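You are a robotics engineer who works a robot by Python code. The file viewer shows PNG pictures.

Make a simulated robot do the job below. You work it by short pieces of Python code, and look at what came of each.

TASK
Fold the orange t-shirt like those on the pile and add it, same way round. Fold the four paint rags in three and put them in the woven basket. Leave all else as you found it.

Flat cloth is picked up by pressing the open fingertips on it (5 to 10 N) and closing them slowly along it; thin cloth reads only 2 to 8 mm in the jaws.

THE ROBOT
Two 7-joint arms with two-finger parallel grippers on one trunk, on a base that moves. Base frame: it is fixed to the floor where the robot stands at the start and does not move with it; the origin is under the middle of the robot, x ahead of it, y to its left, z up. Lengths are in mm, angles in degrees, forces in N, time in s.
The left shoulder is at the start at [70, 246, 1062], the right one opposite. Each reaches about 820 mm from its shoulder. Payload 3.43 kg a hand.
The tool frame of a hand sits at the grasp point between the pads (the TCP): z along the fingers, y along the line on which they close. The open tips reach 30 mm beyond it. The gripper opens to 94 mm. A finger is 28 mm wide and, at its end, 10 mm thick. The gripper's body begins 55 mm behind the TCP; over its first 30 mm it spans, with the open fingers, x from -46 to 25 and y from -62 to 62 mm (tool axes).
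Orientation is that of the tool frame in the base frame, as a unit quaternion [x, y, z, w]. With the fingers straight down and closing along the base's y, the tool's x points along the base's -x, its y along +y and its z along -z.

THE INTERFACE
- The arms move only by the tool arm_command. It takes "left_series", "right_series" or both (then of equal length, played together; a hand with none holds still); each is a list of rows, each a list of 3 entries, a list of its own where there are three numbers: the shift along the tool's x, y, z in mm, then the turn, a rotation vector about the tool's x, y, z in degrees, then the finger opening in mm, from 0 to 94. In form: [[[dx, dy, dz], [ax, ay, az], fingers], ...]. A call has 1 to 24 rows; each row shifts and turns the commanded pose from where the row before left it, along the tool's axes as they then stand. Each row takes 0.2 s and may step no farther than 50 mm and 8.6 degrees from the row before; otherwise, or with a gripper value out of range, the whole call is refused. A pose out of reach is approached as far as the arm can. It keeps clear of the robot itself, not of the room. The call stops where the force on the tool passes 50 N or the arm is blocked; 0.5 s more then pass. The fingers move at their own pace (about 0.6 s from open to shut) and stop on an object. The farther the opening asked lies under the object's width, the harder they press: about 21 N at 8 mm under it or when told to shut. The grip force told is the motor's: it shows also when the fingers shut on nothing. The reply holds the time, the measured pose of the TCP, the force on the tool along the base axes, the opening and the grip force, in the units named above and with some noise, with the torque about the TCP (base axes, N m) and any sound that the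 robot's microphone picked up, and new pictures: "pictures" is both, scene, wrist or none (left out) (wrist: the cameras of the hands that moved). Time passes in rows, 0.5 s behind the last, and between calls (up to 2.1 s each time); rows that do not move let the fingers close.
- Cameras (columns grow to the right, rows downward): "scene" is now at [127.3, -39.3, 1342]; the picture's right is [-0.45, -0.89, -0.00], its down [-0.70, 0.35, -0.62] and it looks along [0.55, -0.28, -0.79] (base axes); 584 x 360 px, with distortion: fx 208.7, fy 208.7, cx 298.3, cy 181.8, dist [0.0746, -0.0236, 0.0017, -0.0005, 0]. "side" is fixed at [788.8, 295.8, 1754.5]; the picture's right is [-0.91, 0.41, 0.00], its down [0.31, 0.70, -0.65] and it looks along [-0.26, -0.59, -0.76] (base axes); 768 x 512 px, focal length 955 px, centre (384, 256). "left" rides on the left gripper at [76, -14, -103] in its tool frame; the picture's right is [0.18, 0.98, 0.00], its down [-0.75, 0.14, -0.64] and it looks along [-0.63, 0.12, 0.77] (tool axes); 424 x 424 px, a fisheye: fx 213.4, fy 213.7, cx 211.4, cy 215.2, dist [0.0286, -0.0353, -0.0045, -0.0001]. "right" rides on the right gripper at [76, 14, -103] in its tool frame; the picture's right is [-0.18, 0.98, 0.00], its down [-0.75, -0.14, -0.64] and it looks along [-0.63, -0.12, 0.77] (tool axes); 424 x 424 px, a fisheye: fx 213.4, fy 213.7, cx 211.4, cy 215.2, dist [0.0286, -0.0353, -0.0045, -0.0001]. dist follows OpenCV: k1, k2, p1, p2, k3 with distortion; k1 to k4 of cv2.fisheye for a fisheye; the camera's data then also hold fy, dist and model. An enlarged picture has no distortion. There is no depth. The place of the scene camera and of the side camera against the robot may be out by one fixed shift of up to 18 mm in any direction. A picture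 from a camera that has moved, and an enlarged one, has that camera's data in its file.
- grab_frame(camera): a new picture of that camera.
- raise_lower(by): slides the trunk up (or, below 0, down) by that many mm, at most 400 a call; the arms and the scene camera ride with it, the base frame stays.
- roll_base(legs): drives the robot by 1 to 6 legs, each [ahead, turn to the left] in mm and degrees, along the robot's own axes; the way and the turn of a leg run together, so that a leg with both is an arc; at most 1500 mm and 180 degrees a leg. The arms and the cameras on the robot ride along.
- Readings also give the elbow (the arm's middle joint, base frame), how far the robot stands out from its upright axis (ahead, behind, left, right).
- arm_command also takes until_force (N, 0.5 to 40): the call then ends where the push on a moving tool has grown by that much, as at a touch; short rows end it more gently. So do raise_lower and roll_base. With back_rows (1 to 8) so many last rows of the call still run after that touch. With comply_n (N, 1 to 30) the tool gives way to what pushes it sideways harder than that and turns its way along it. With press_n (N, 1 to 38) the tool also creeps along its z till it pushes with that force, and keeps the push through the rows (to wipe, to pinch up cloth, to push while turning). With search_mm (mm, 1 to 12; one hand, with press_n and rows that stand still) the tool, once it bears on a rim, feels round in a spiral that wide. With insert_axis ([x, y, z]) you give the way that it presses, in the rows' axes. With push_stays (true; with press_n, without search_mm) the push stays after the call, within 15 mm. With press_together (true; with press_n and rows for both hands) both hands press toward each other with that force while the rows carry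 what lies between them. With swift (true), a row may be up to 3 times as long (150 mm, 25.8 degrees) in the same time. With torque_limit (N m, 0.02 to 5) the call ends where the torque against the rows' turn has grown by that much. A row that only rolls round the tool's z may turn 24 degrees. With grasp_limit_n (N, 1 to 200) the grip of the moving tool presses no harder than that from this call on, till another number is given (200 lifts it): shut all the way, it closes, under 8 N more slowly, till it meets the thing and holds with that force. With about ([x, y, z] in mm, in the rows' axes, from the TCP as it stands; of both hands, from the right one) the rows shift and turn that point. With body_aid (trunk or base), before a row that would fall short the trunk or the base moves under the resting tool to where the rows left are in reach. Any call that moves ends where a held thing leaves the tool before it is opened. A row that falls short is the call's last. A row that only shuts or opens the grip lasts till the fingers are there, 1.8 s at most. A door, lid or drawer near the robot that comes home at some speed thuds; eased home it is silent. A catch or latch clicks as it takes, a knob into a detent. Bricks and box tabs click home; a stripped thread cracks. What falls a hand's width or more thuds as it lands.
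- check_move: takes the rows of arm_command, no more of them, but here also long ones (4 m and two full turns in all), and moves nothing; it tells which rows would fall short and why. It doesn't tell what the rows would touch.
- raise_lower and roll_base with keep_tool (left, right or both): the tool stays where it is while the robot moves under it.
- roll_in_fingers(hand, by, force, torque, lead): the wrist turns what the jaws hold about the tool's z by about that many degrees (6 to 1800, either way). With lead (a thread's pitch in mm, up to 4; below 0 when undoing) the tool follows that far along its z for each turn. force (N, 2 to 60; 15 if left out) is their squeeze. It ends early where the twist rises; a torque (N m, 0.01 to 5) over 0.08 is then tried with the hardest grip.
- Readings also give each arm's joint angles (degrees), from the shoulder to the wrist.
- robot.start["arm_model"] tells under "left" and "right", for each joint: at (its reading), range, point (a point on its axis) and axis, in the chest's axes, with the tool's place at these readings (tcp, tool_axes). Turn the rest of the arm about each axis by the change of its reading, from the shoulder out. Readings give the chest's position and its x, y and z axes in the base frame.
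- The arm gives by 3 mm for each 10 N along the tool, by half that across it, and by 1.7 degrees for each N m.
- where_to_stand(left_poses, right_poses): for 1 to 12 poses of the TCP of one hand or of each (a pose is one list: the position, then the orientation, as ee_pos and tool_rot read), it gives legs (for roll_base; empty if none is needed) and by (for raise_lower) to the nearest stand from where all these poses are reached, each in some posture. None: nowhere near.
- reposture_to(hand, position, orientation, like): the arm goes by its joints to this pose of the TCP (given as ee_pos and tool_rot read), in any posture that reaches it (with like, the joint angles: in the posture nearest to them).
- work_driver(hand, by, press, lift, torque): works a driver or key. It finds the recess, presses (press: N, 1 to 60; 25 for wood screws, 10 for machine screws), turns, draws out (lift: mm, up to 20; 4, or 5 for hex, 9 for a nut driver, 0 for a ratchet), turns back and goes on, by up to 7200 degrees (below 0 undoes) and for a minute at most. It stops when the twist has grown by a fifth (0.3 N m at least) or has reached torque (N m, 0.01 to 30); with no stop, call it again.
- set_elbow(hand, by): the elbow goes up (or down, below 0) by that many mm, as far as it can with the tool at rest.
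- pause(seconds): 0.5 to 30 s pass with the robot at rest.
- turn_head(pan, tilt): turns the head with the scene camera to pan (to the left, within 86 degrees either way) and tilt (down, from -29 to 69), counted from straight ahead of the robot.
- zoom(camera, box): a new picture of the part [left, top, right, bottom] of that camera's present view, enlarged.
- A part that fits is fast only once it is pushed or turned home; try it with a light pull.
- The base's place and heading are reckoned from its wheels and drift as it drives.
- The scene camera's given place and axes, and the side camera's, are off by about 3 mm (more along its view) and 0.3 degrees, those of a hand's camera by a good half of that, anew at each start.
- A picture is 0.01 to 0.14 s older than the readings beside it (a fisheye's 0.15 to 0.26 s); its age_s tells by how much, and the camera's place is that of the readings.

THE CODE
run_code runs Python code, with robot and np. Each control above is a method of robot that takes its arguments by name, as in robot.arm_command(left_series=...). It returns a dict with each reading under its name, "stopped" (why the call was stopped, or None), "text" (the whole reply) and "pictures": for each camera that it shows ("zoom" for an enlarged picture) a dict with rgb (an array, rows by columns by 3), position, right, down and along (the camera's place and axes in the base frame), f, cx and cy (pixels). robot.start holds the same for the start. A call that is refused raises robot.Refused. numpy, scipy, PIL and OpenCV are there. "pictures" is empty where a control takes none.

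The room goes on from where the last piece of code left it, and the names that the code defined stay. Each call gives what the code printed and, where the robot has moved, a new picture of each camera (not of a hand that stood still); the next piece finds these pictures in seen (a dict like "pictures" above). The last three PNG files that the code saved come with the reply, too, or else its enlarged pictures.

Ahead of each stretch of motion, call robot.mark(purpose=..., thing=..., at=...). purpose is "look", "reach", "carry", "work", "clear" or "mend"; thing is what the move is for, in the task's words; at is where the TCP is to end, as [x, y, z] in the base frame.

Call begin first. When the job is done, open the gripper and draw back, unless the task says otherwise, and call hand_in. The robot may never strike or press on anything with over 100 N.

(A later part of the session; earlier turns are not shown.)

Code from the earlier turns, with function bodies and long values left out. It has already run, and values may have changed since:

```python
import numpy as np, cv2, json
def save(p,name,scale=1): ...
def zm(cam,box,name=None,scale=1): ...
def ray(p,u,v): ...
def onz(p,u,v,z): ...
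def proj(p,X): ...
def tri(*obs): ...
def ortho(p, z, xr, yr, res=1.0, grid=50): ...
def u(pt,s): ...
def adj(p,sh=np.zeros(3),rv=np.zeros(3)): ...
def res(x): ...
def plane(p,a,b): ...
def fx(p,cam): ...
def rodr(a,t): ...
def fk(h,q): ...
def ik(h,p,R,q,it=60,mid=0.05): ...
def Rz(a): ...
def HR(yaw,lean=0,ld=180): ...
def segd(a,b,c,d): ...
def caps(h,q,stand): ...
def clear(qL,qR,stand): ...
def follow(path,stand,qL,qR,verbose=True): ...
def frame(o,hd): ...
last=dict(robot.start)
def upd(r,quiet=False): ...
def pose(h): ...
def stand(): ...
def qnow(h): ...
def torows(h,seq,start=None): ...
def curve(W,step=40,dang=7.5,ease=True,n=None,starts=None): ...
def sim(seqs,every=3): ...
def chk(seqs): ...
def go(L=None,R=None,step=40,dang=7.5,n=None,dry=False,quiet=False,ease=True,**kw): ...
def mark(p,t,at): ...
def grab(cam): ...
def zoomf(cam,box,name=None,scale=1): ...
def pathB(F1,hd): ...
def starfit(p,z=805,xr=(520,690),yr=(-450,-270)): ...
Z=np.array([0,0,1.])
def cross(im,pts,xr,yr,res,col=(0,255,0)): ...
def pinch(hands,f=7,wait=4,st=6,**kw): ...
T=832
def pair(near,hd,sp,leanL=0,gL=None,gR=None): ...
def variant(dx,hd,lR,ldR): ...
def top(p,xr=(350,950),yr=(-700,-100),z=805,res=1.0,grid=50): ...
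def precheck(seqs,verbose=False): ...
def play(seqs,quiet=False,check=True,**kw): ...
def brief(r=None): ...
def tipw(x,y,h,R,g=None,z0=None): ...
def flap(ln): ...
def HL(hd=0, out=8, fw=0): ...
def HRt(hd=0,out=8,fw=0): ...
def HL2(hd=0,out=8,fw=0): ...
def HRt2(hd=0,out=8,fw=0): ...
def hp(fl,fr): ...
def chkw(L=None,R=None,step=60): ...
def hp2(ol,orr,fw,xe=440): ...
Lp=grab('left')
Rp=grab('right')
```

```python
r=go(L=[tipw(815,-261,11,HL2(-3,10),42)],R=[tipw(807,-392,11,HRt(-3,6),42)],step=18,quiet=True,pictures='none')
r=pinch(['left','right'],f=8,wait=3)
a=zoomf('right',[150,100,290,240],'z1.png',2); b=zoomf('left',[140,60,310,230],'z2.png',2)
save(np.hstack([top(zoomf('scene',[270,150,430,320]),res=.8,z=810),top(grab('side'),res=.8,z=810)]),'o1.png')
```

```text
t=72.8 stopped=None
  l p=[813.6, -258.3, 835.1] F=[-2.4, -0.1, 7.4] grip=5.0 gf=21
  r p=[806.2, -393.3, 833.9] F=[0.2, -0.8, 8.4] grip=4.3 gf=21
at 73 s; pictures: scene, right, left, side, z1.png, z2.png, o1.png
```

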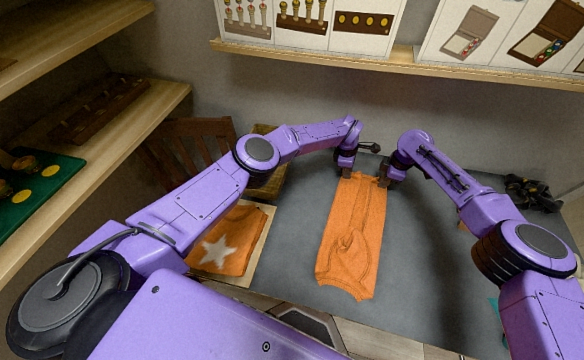

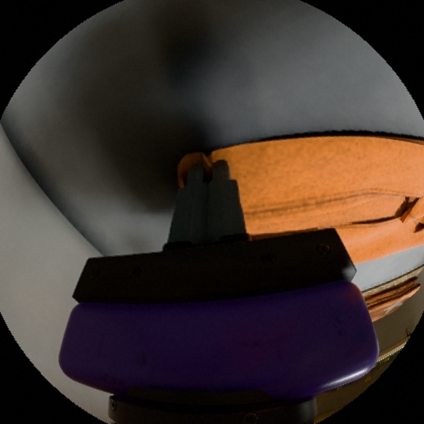

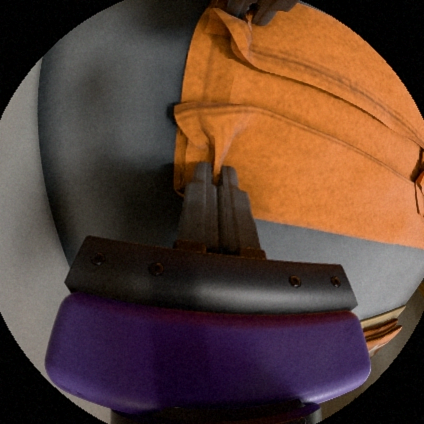

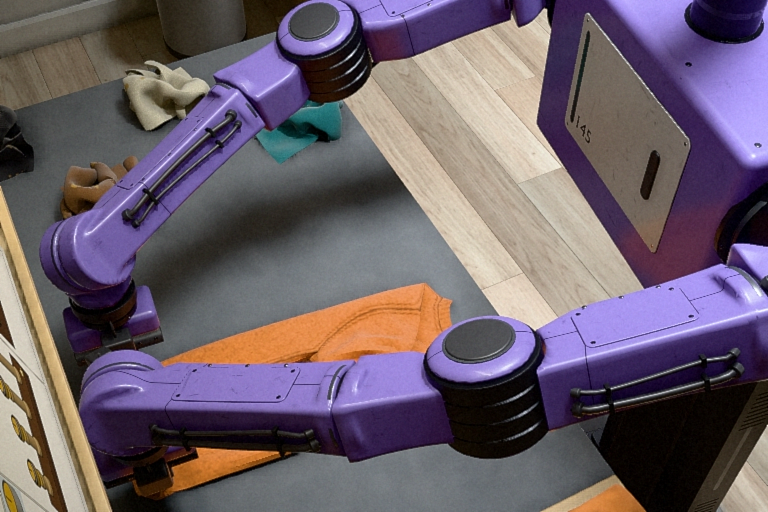

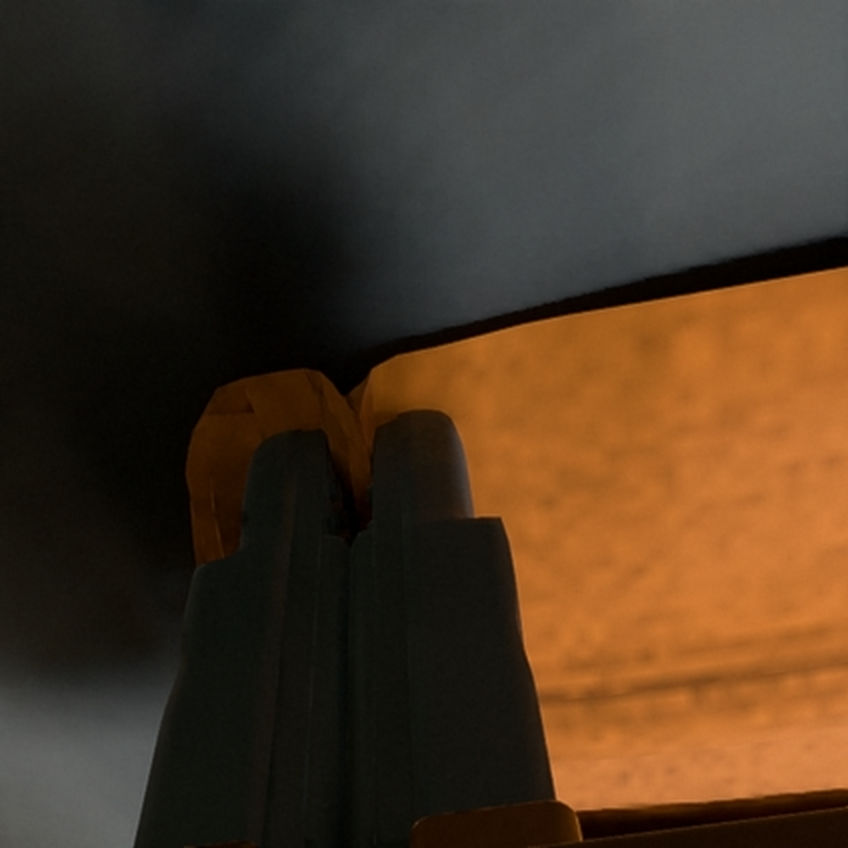

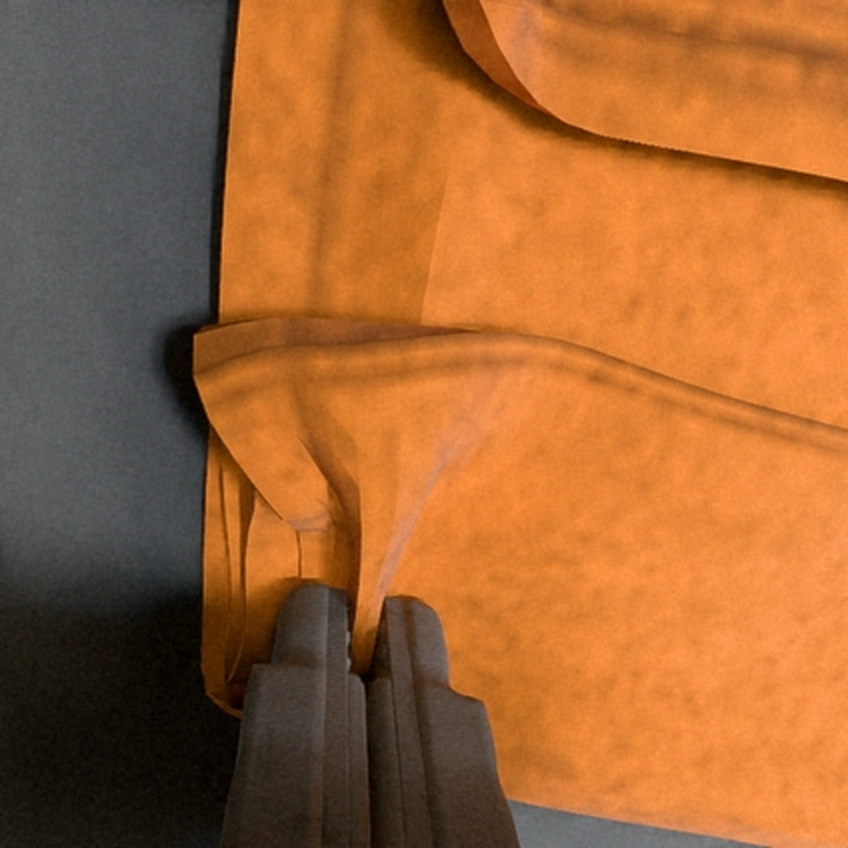

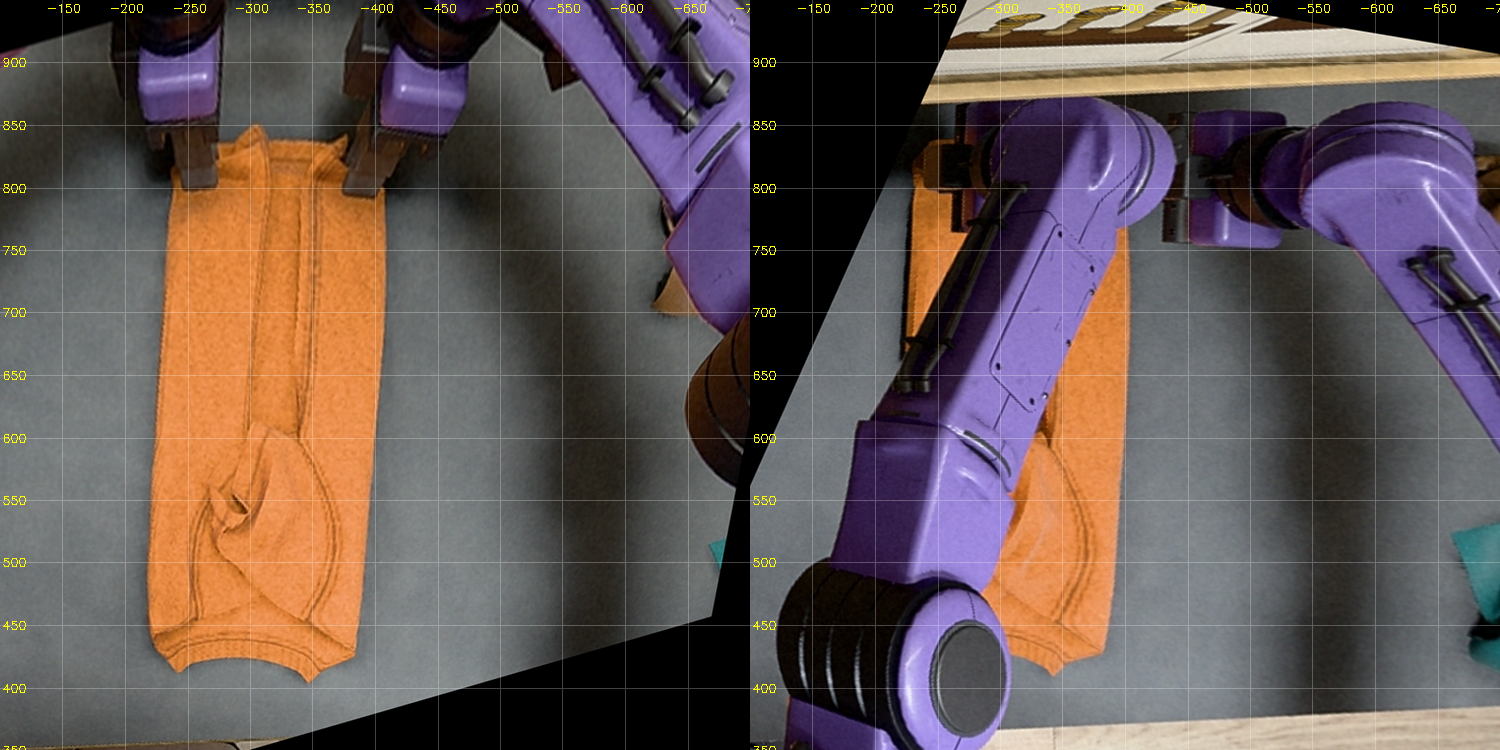

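```python
Lw=[tipw(795,-260,45,HL2(-3,10)),tipw(745,-257,102,HL2(-3,11)),tipw(640,-251,138,HL2(-3,12)),tipw(535,-244,100,HL2(-3,12)),tipw(480,-241,45,HL2(-3,12)),tipw(462,-240,22,HL2(-3,12))]
Rw=[tipw(788,-392,45,HRt(-3,6)),tipw(738,-389,102,HRt(-3,5)),tipw(633,-383,138,HRt(-3,4)),tipw(528,-376,100,HRt(-3,4)),tipw(473,-373,45,HRt(-3,4)),tipw(455,-372,22,HRt(-3,4))]
mark('work','orange t-shirt',Rw[-1][0])
r=go(L=Lw,R=Rw,step=26)
a=zoomf('scene',[280,170,420,320],'z1.png',2)
save(np.hstack([top(a,res=.8,z=815),top(grab('side'),res=.8,z=815)]),'o1.png')
```

```text
t=77.2 stopped=None
  l p=[464.2, -232.1, 849.9] F=[0.5, -0.7, 0.4] grip=5.0 gf=21
  r p=[455.8, -374.9, 851.4] F=[0.6, 0.2, 1.1] grip=4.0 gf=21
at 78 s; pictures: scene, right, left, side, z1.png, o1.png
```

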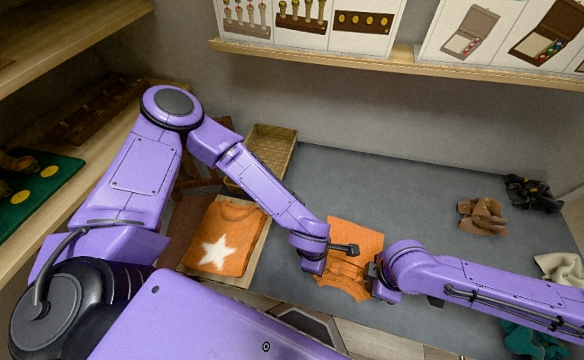

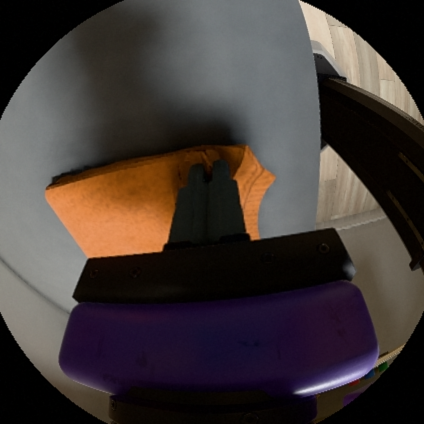

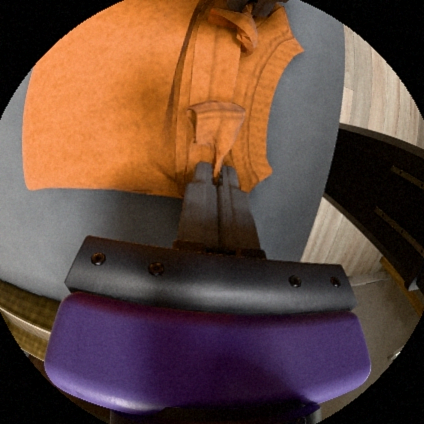

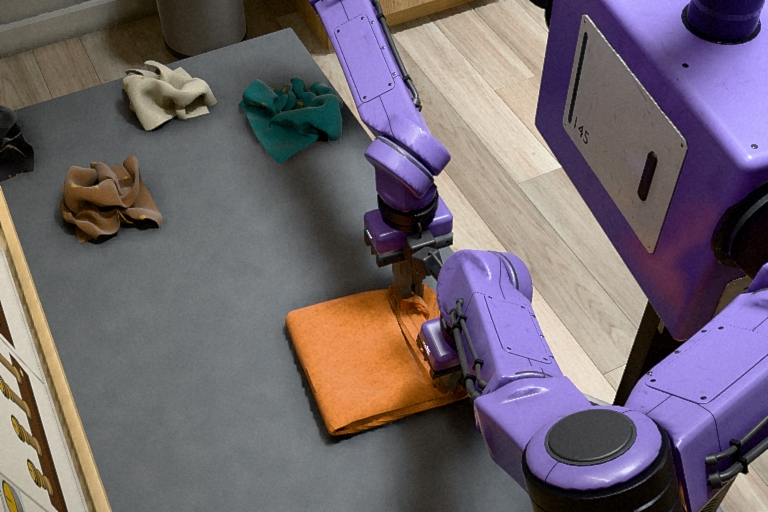

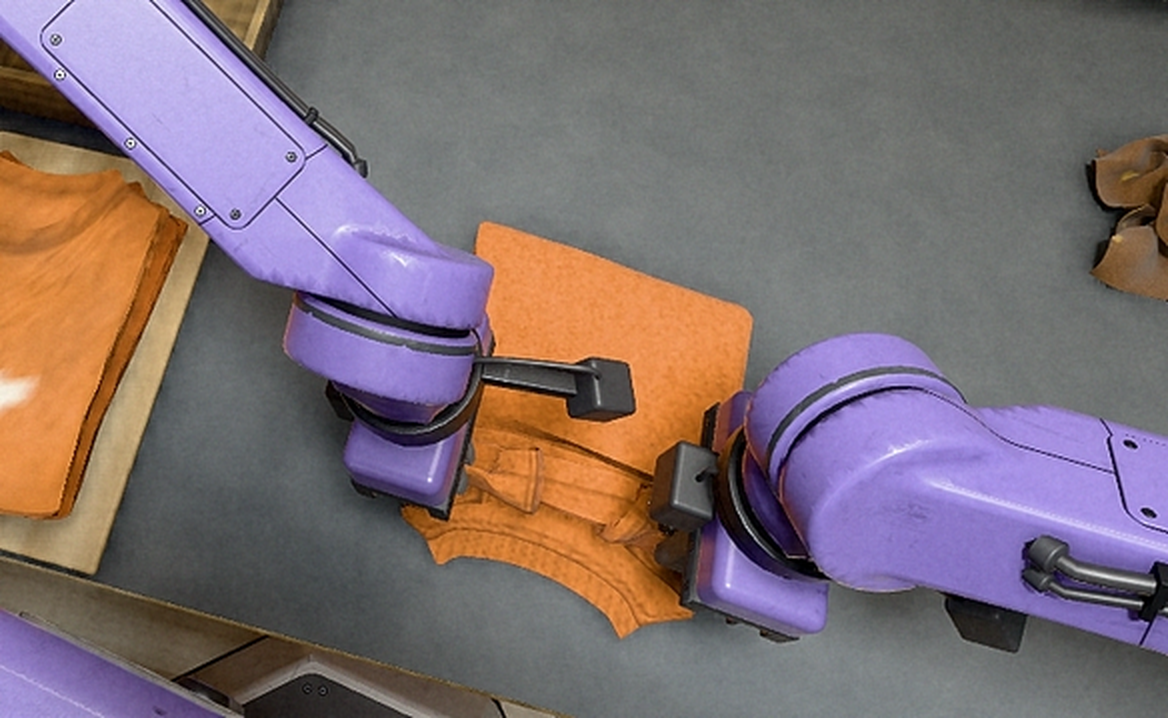

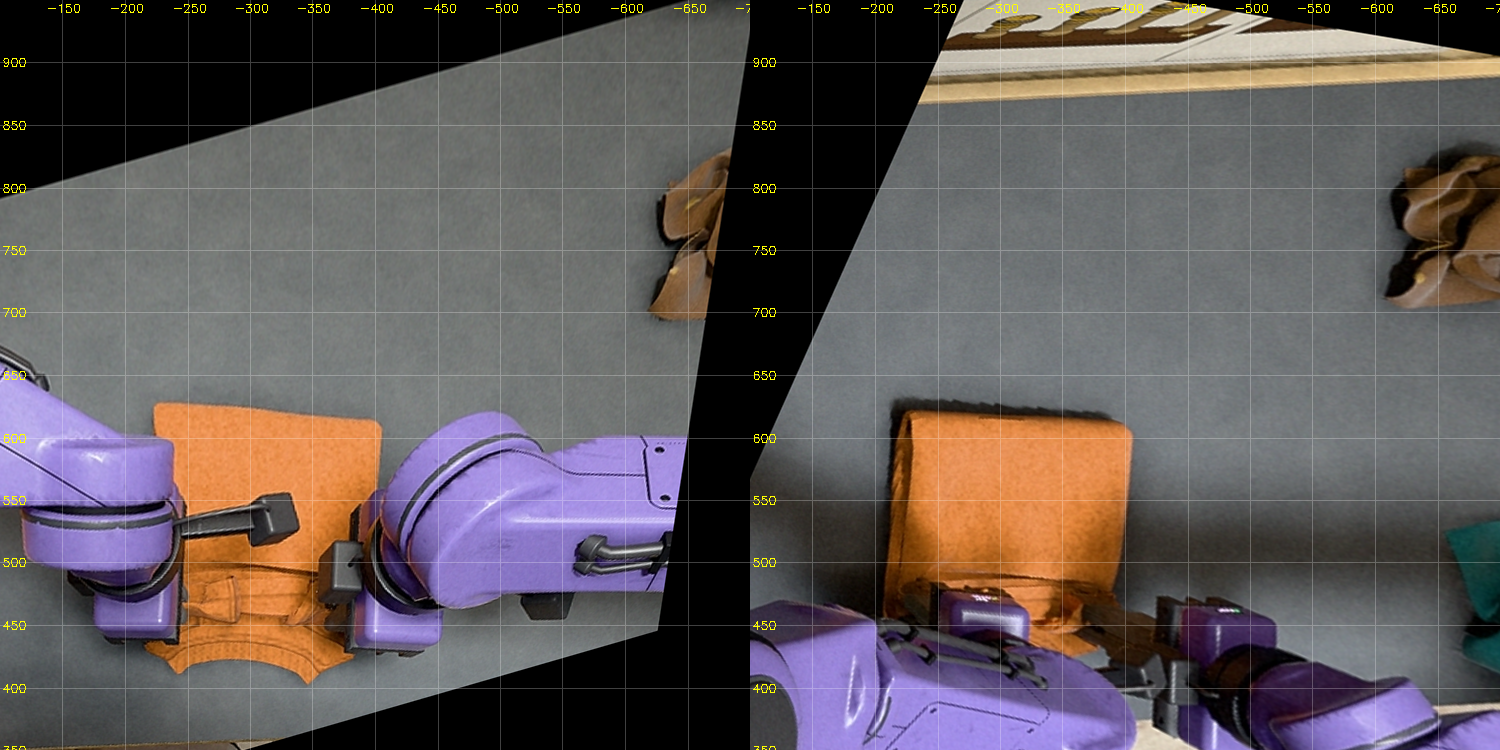

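```python
(pl,Rl),(pr,Rr)=pose('left'),pose('right')
mark('clear','orange t-shirt',pr+Z*40)
r=go(L=[(pl+[-6,0,3],Rl,16),(pl+[-14,0,8],Rl,26),(pl+[-18,0,26],Rl,26),(pl+[-8,0,44],Rl,26)],R=[(pr+[-6,0,3],Rr,16),(pr+[-13,0,7],Rr,26),(pr+[-12,0,25],Rr,26),(pr+[4,0,43],Rr,26)],n=6,ease=False)
a=zoomf('scene',[280,190,420,320],'z1.png',2)
b=zoomf('left',[100,0,330,230],'z2.png',2)
```

```text
t=79.8 stopped=None
  l p=[455.5, -231.7, 893.3] F=[-0.1, -0.4, -0.9] grip=24.8 gf=0
  r p=[459.8, -375.2, 893.9] F=[-0.1, -0.2, -0.5] grip=27.0 gf=0
at 80 s; pictures: scene, right, left, side, z1.png, z2.png
```

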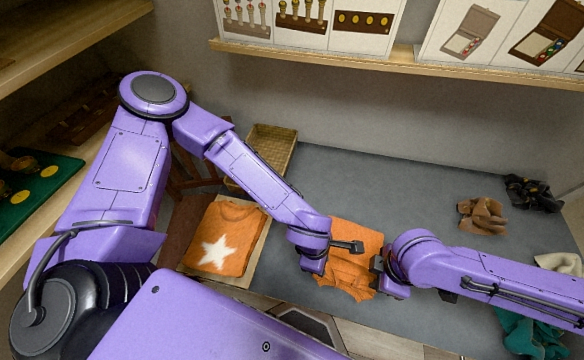

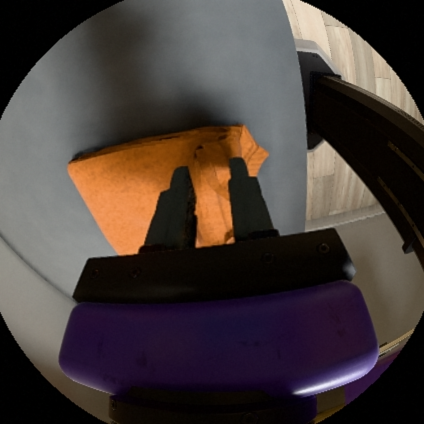

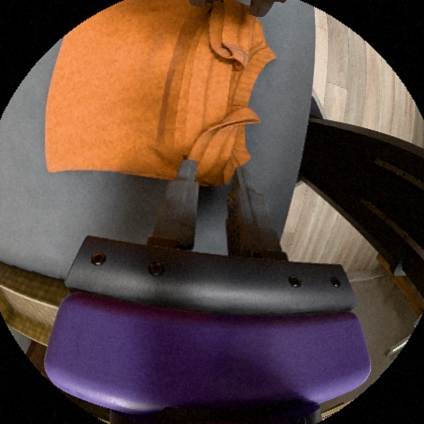

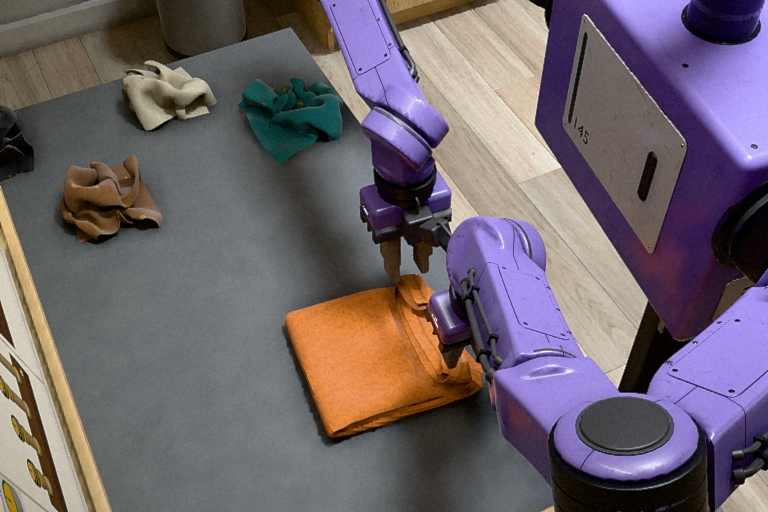

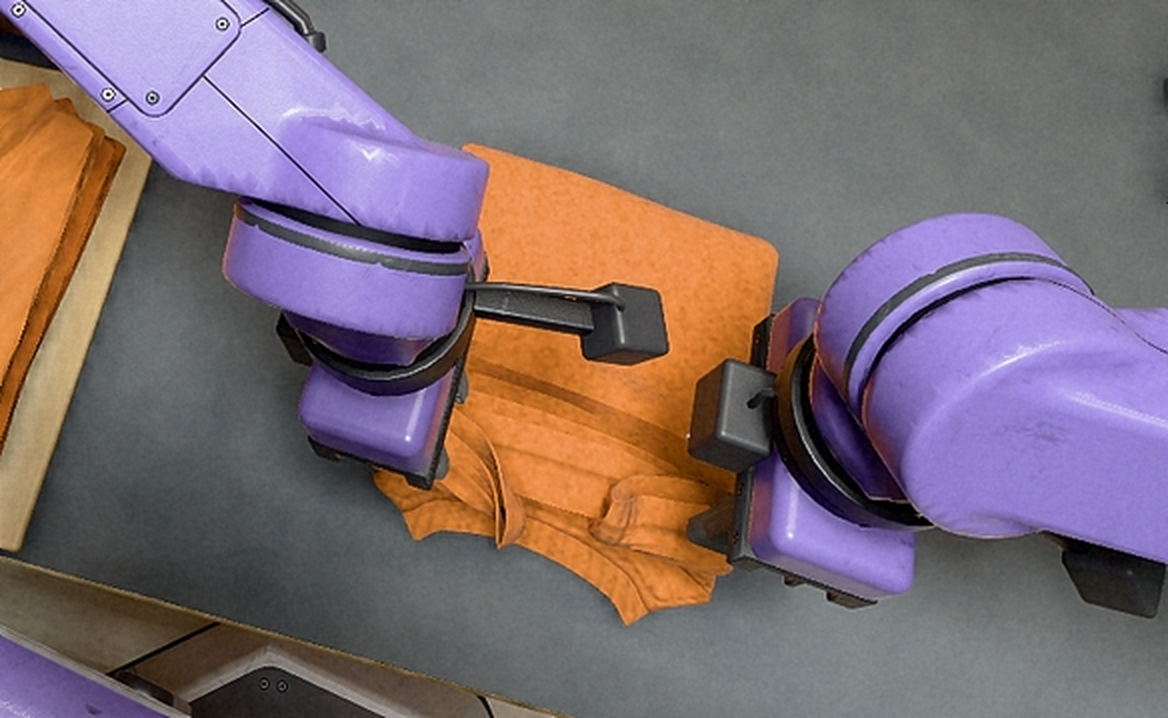

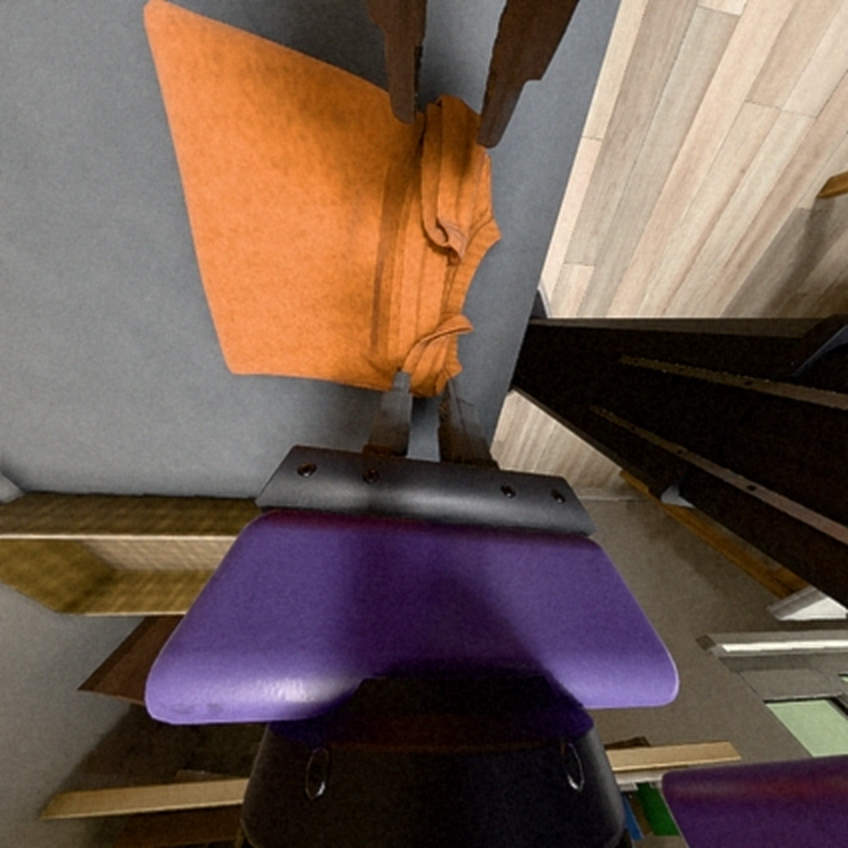

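```python
a=zoomf('side',[340,260,510,410],'z1.png',1.5)
b=zoomf('left',[150,20,290,190],'z2.png',2)
Lp=grab('left'); Rp=grab('right')
save(np.hstack([top(Lp,(380,640),(-430,-190),822,.4,20),top(Rp,(380,640),(-430,-190),822,.4,20)]),'o2.png')
```

```text
at 80 s; pictures: z1.png, z2.png, o2.png
```

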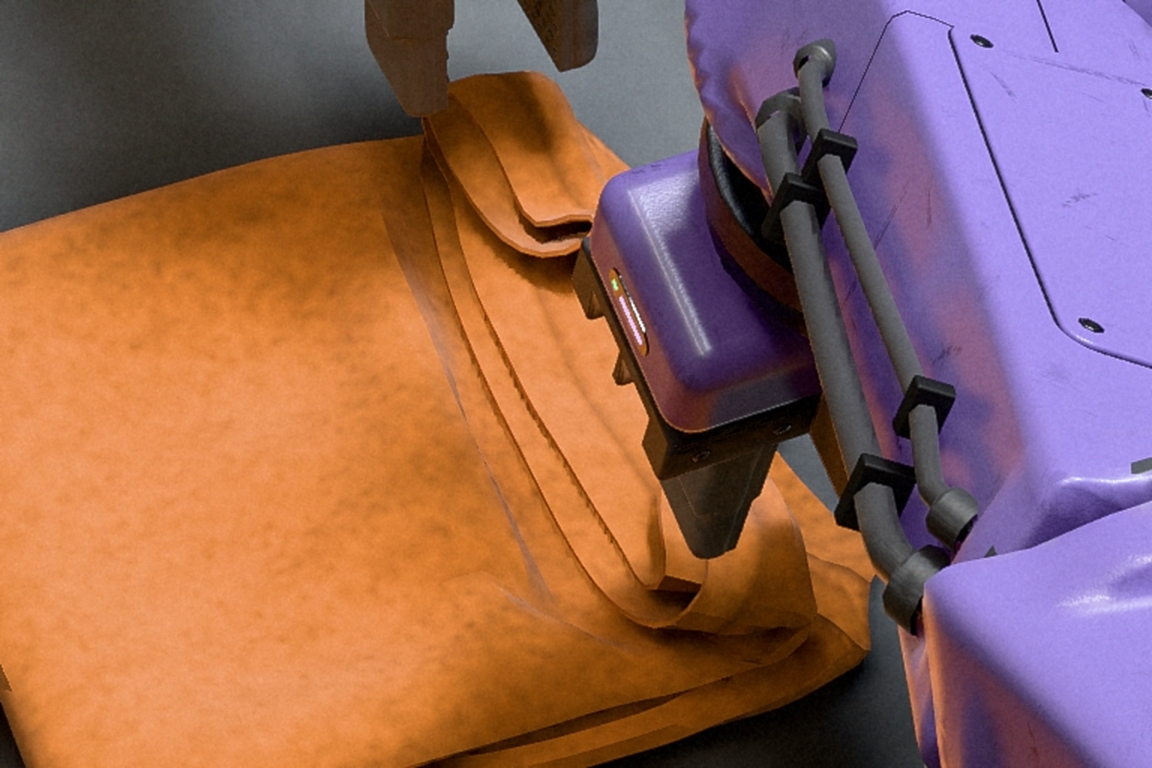

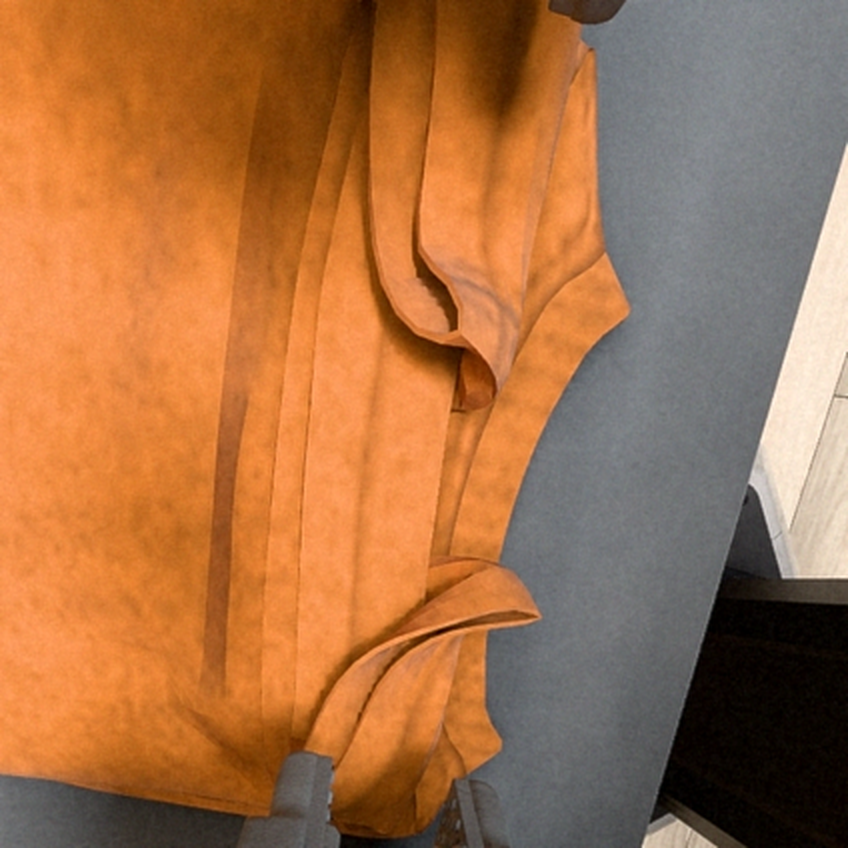

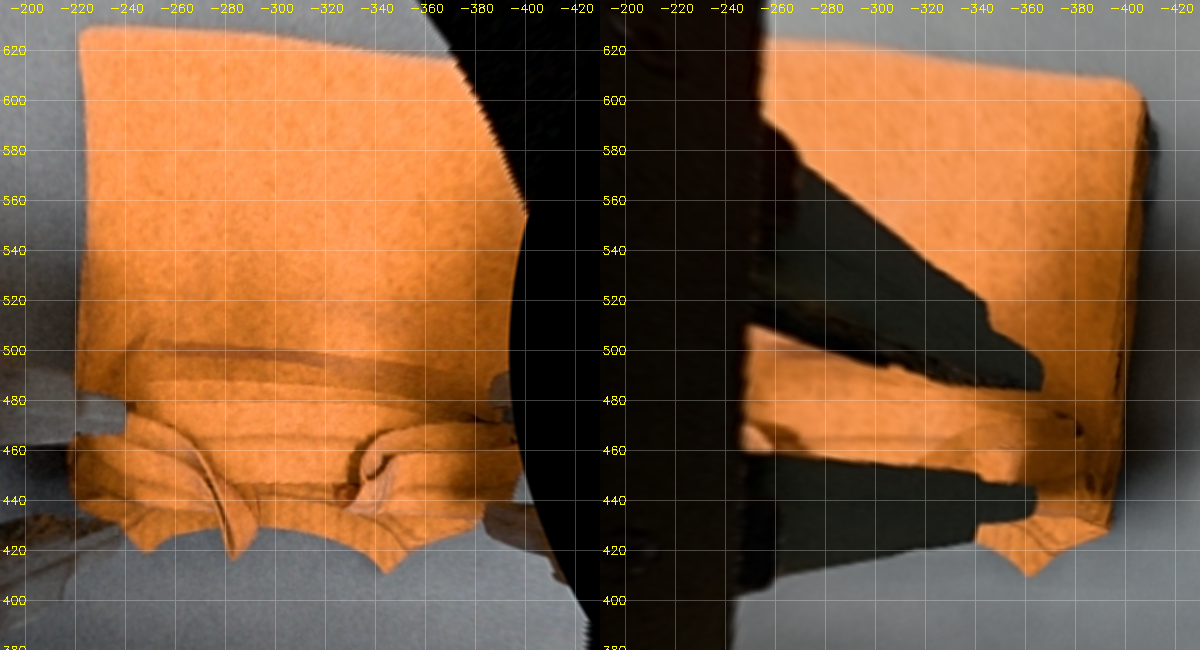

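```python
sp=grab('scene'); save(sp,'z1.png',2.5)
def onx(p,uu,v,x):
    o,d=ray(p,uu,v); return o+d*(x-o[0])/d[0]
for x in(900,925): 
    A=onx(sp,191,84,x); print(A,onz(sp,2,270,A[2]),onz(sp,100,175,A[2])); 
    B=onx(sp,153,2,x); print(B,onz(sp,2,66,B[2]))
print(onx(sp,208,42,835))
```

```text
[ 900.          363.36578253 1020.06388235] [ 244.95269417  347.52933026 1020.06388235] [ 475.72589611  347.78312686 1020.06388235]
[ 900.          366.40704903 1247.32012443] [ 538.08792082  416.41167709 1247.32012443]
[ 925.          387.43951118 1002.00705359] [ 242.6636046   370.94331669 1002.00705359] [ 483.05075431  371.20768639 1002.00705359]
[ 925.          390.607476   1238.73072785] [ 548.01076371  442.69528304 1238.73072785]
[ 835.          186.27352499 1200.44967125]
at 80 s; pictures: z1.png
```

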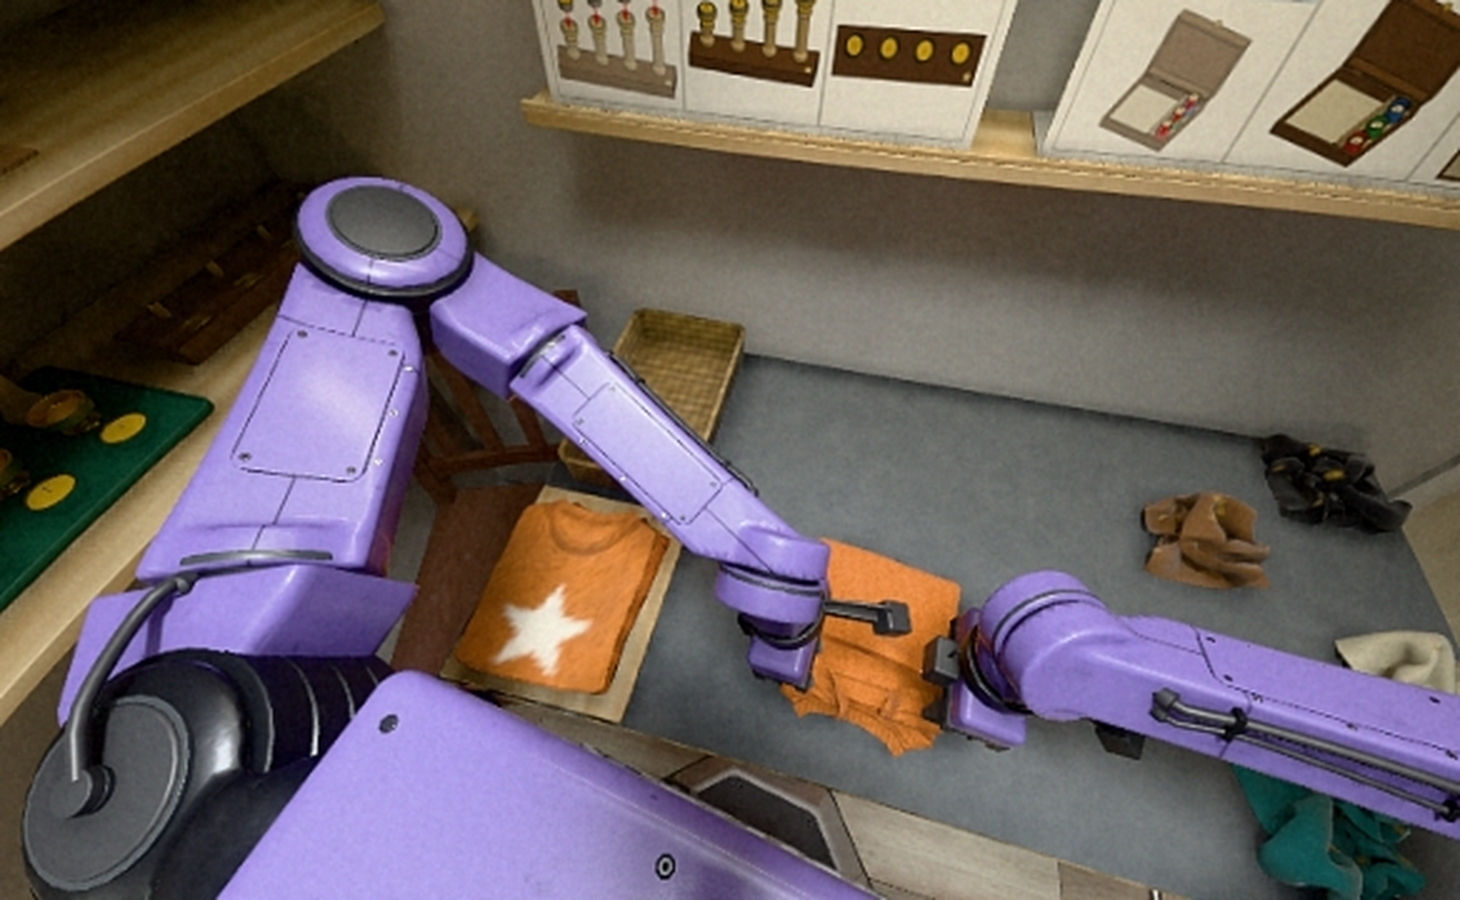

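```python
mark('reach','orange t-shirt',(596,-381,T))
r=go(L=[tipw(607,-246,48,HL2(-5,10),42)],R=[tipw(594,-381,48,HRt(-5,6),42)],step=38)
Lp=grab('left'); Rp=grab('right')
save(np.hstack([top(Lp,(480,680),(-440,-190),813,.4,20),top(Rp,(480,680),(-440,-190),813,.4,20)]),'o2.png')
a=zoomf('side',[270,270,510,450],'z1.png',1.5)
```

```text
t=81.8 stopped=None
  l p=[607.7, -240.2, 879.5] F=[-0.8, -0.1, -0.3] grip=40.9 gf=0
  r p=[593.9, -383.6, 880.0] F=[-1.3, -0.5, 0.2] grip=42.2 gf=0
at 82 s; pictures: scene, right, left, side, o2.png, z1.png
```

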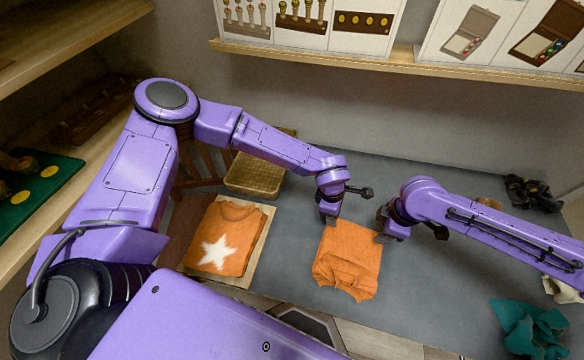

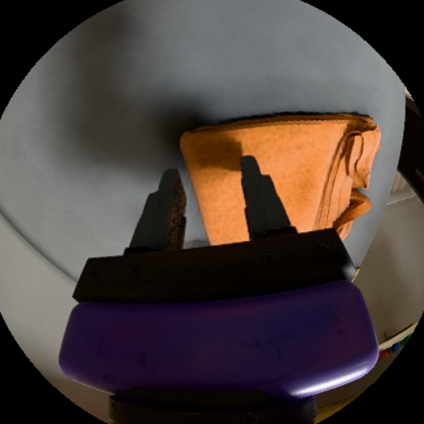

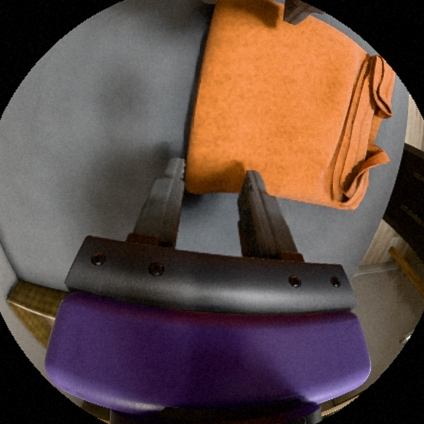

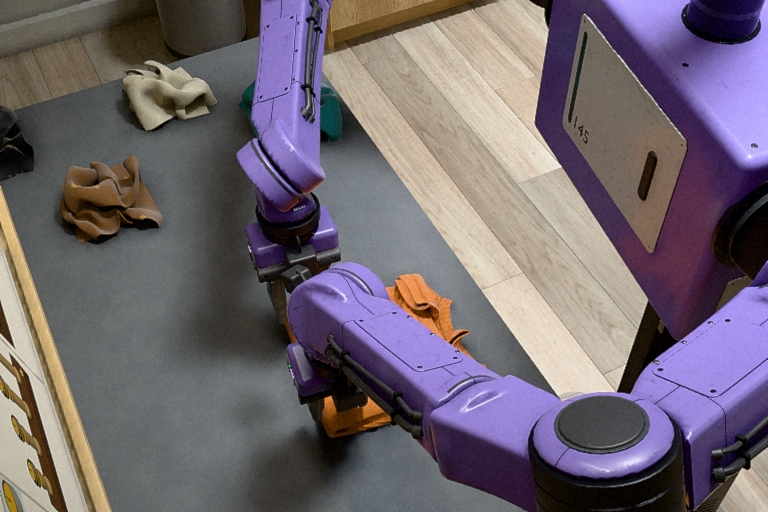

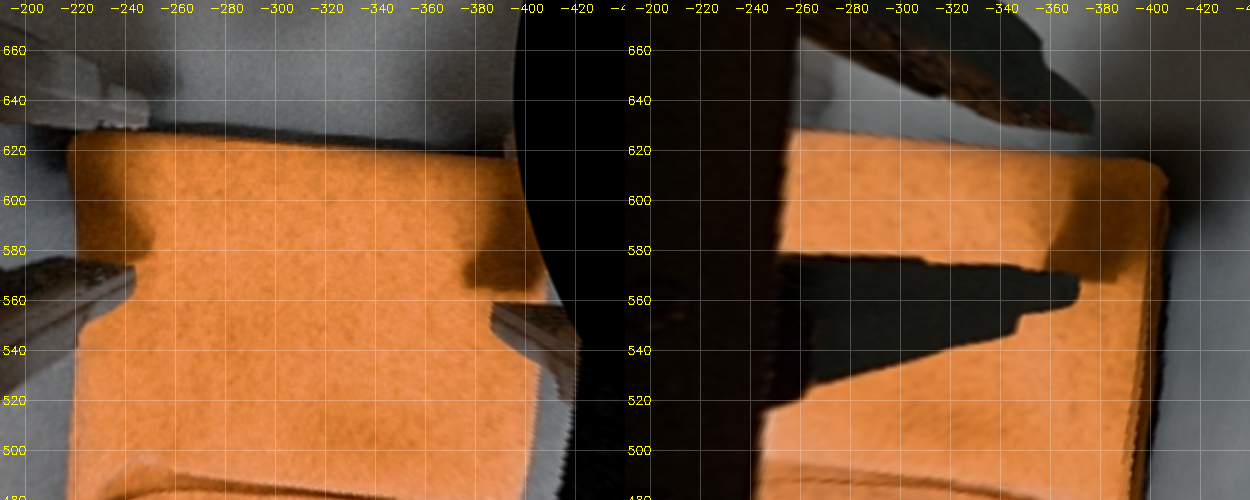

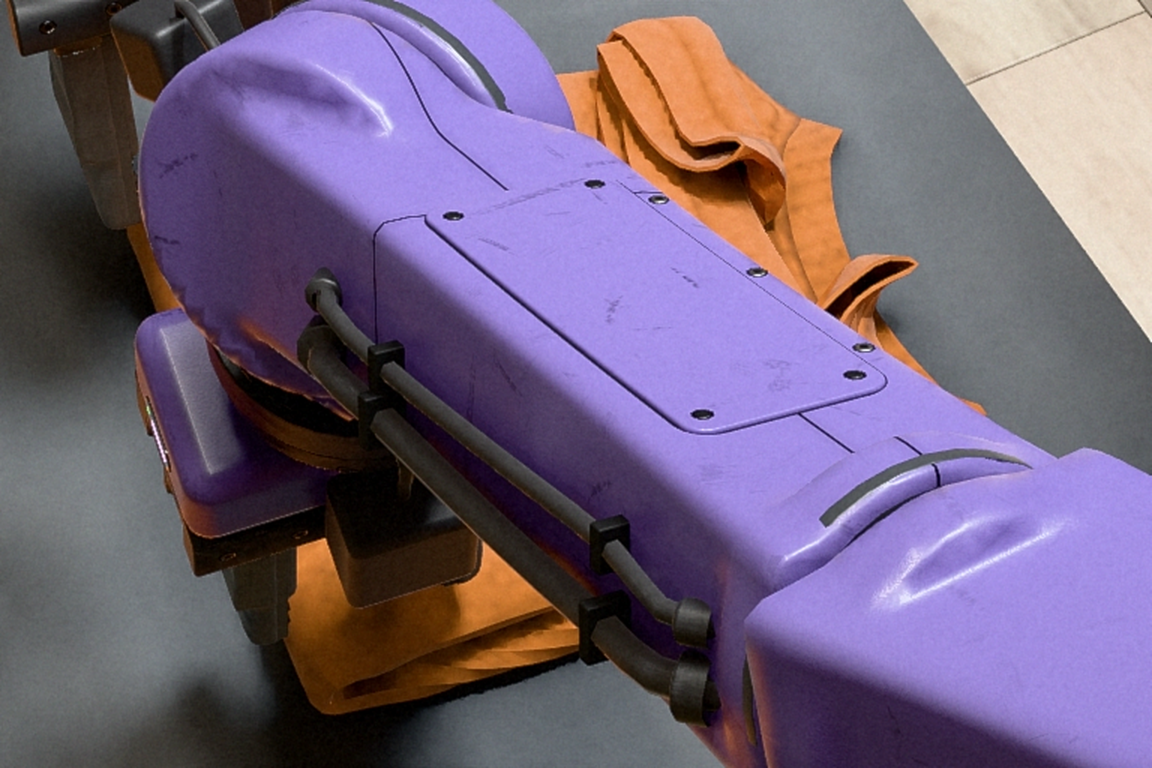

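```python
r=go(L=[tipw(612,-244,12,HL2(-5,10),42)],R=[tipw(601,-381,12,HRt(-5,6),42)],step=16,quiet=True,pictures='none')
r=pinch(['left','right'],f=7,wait=3)
a=zoomf('right',[150,100,290,240],'z1.png',2); b=zoomf('left',[140,60,310,230],'z2.png',2)
c=zoomf('scene',[290,200,410,310],'z3.png',2)
```

```text
t=86.3 stopped=None
  l p=[611.9, -239.7, 839.0] F=[-2.3, 2.2, 7.4] grip=8.1 gf=16
  r p=[600.2, -383.5, 838.3] F=[-0.8, -0.3, 6.1] grip=8.4 gf=17
at 87 s; pictures: scene, right, left, side, z1.png, z2.png, z3.png
```

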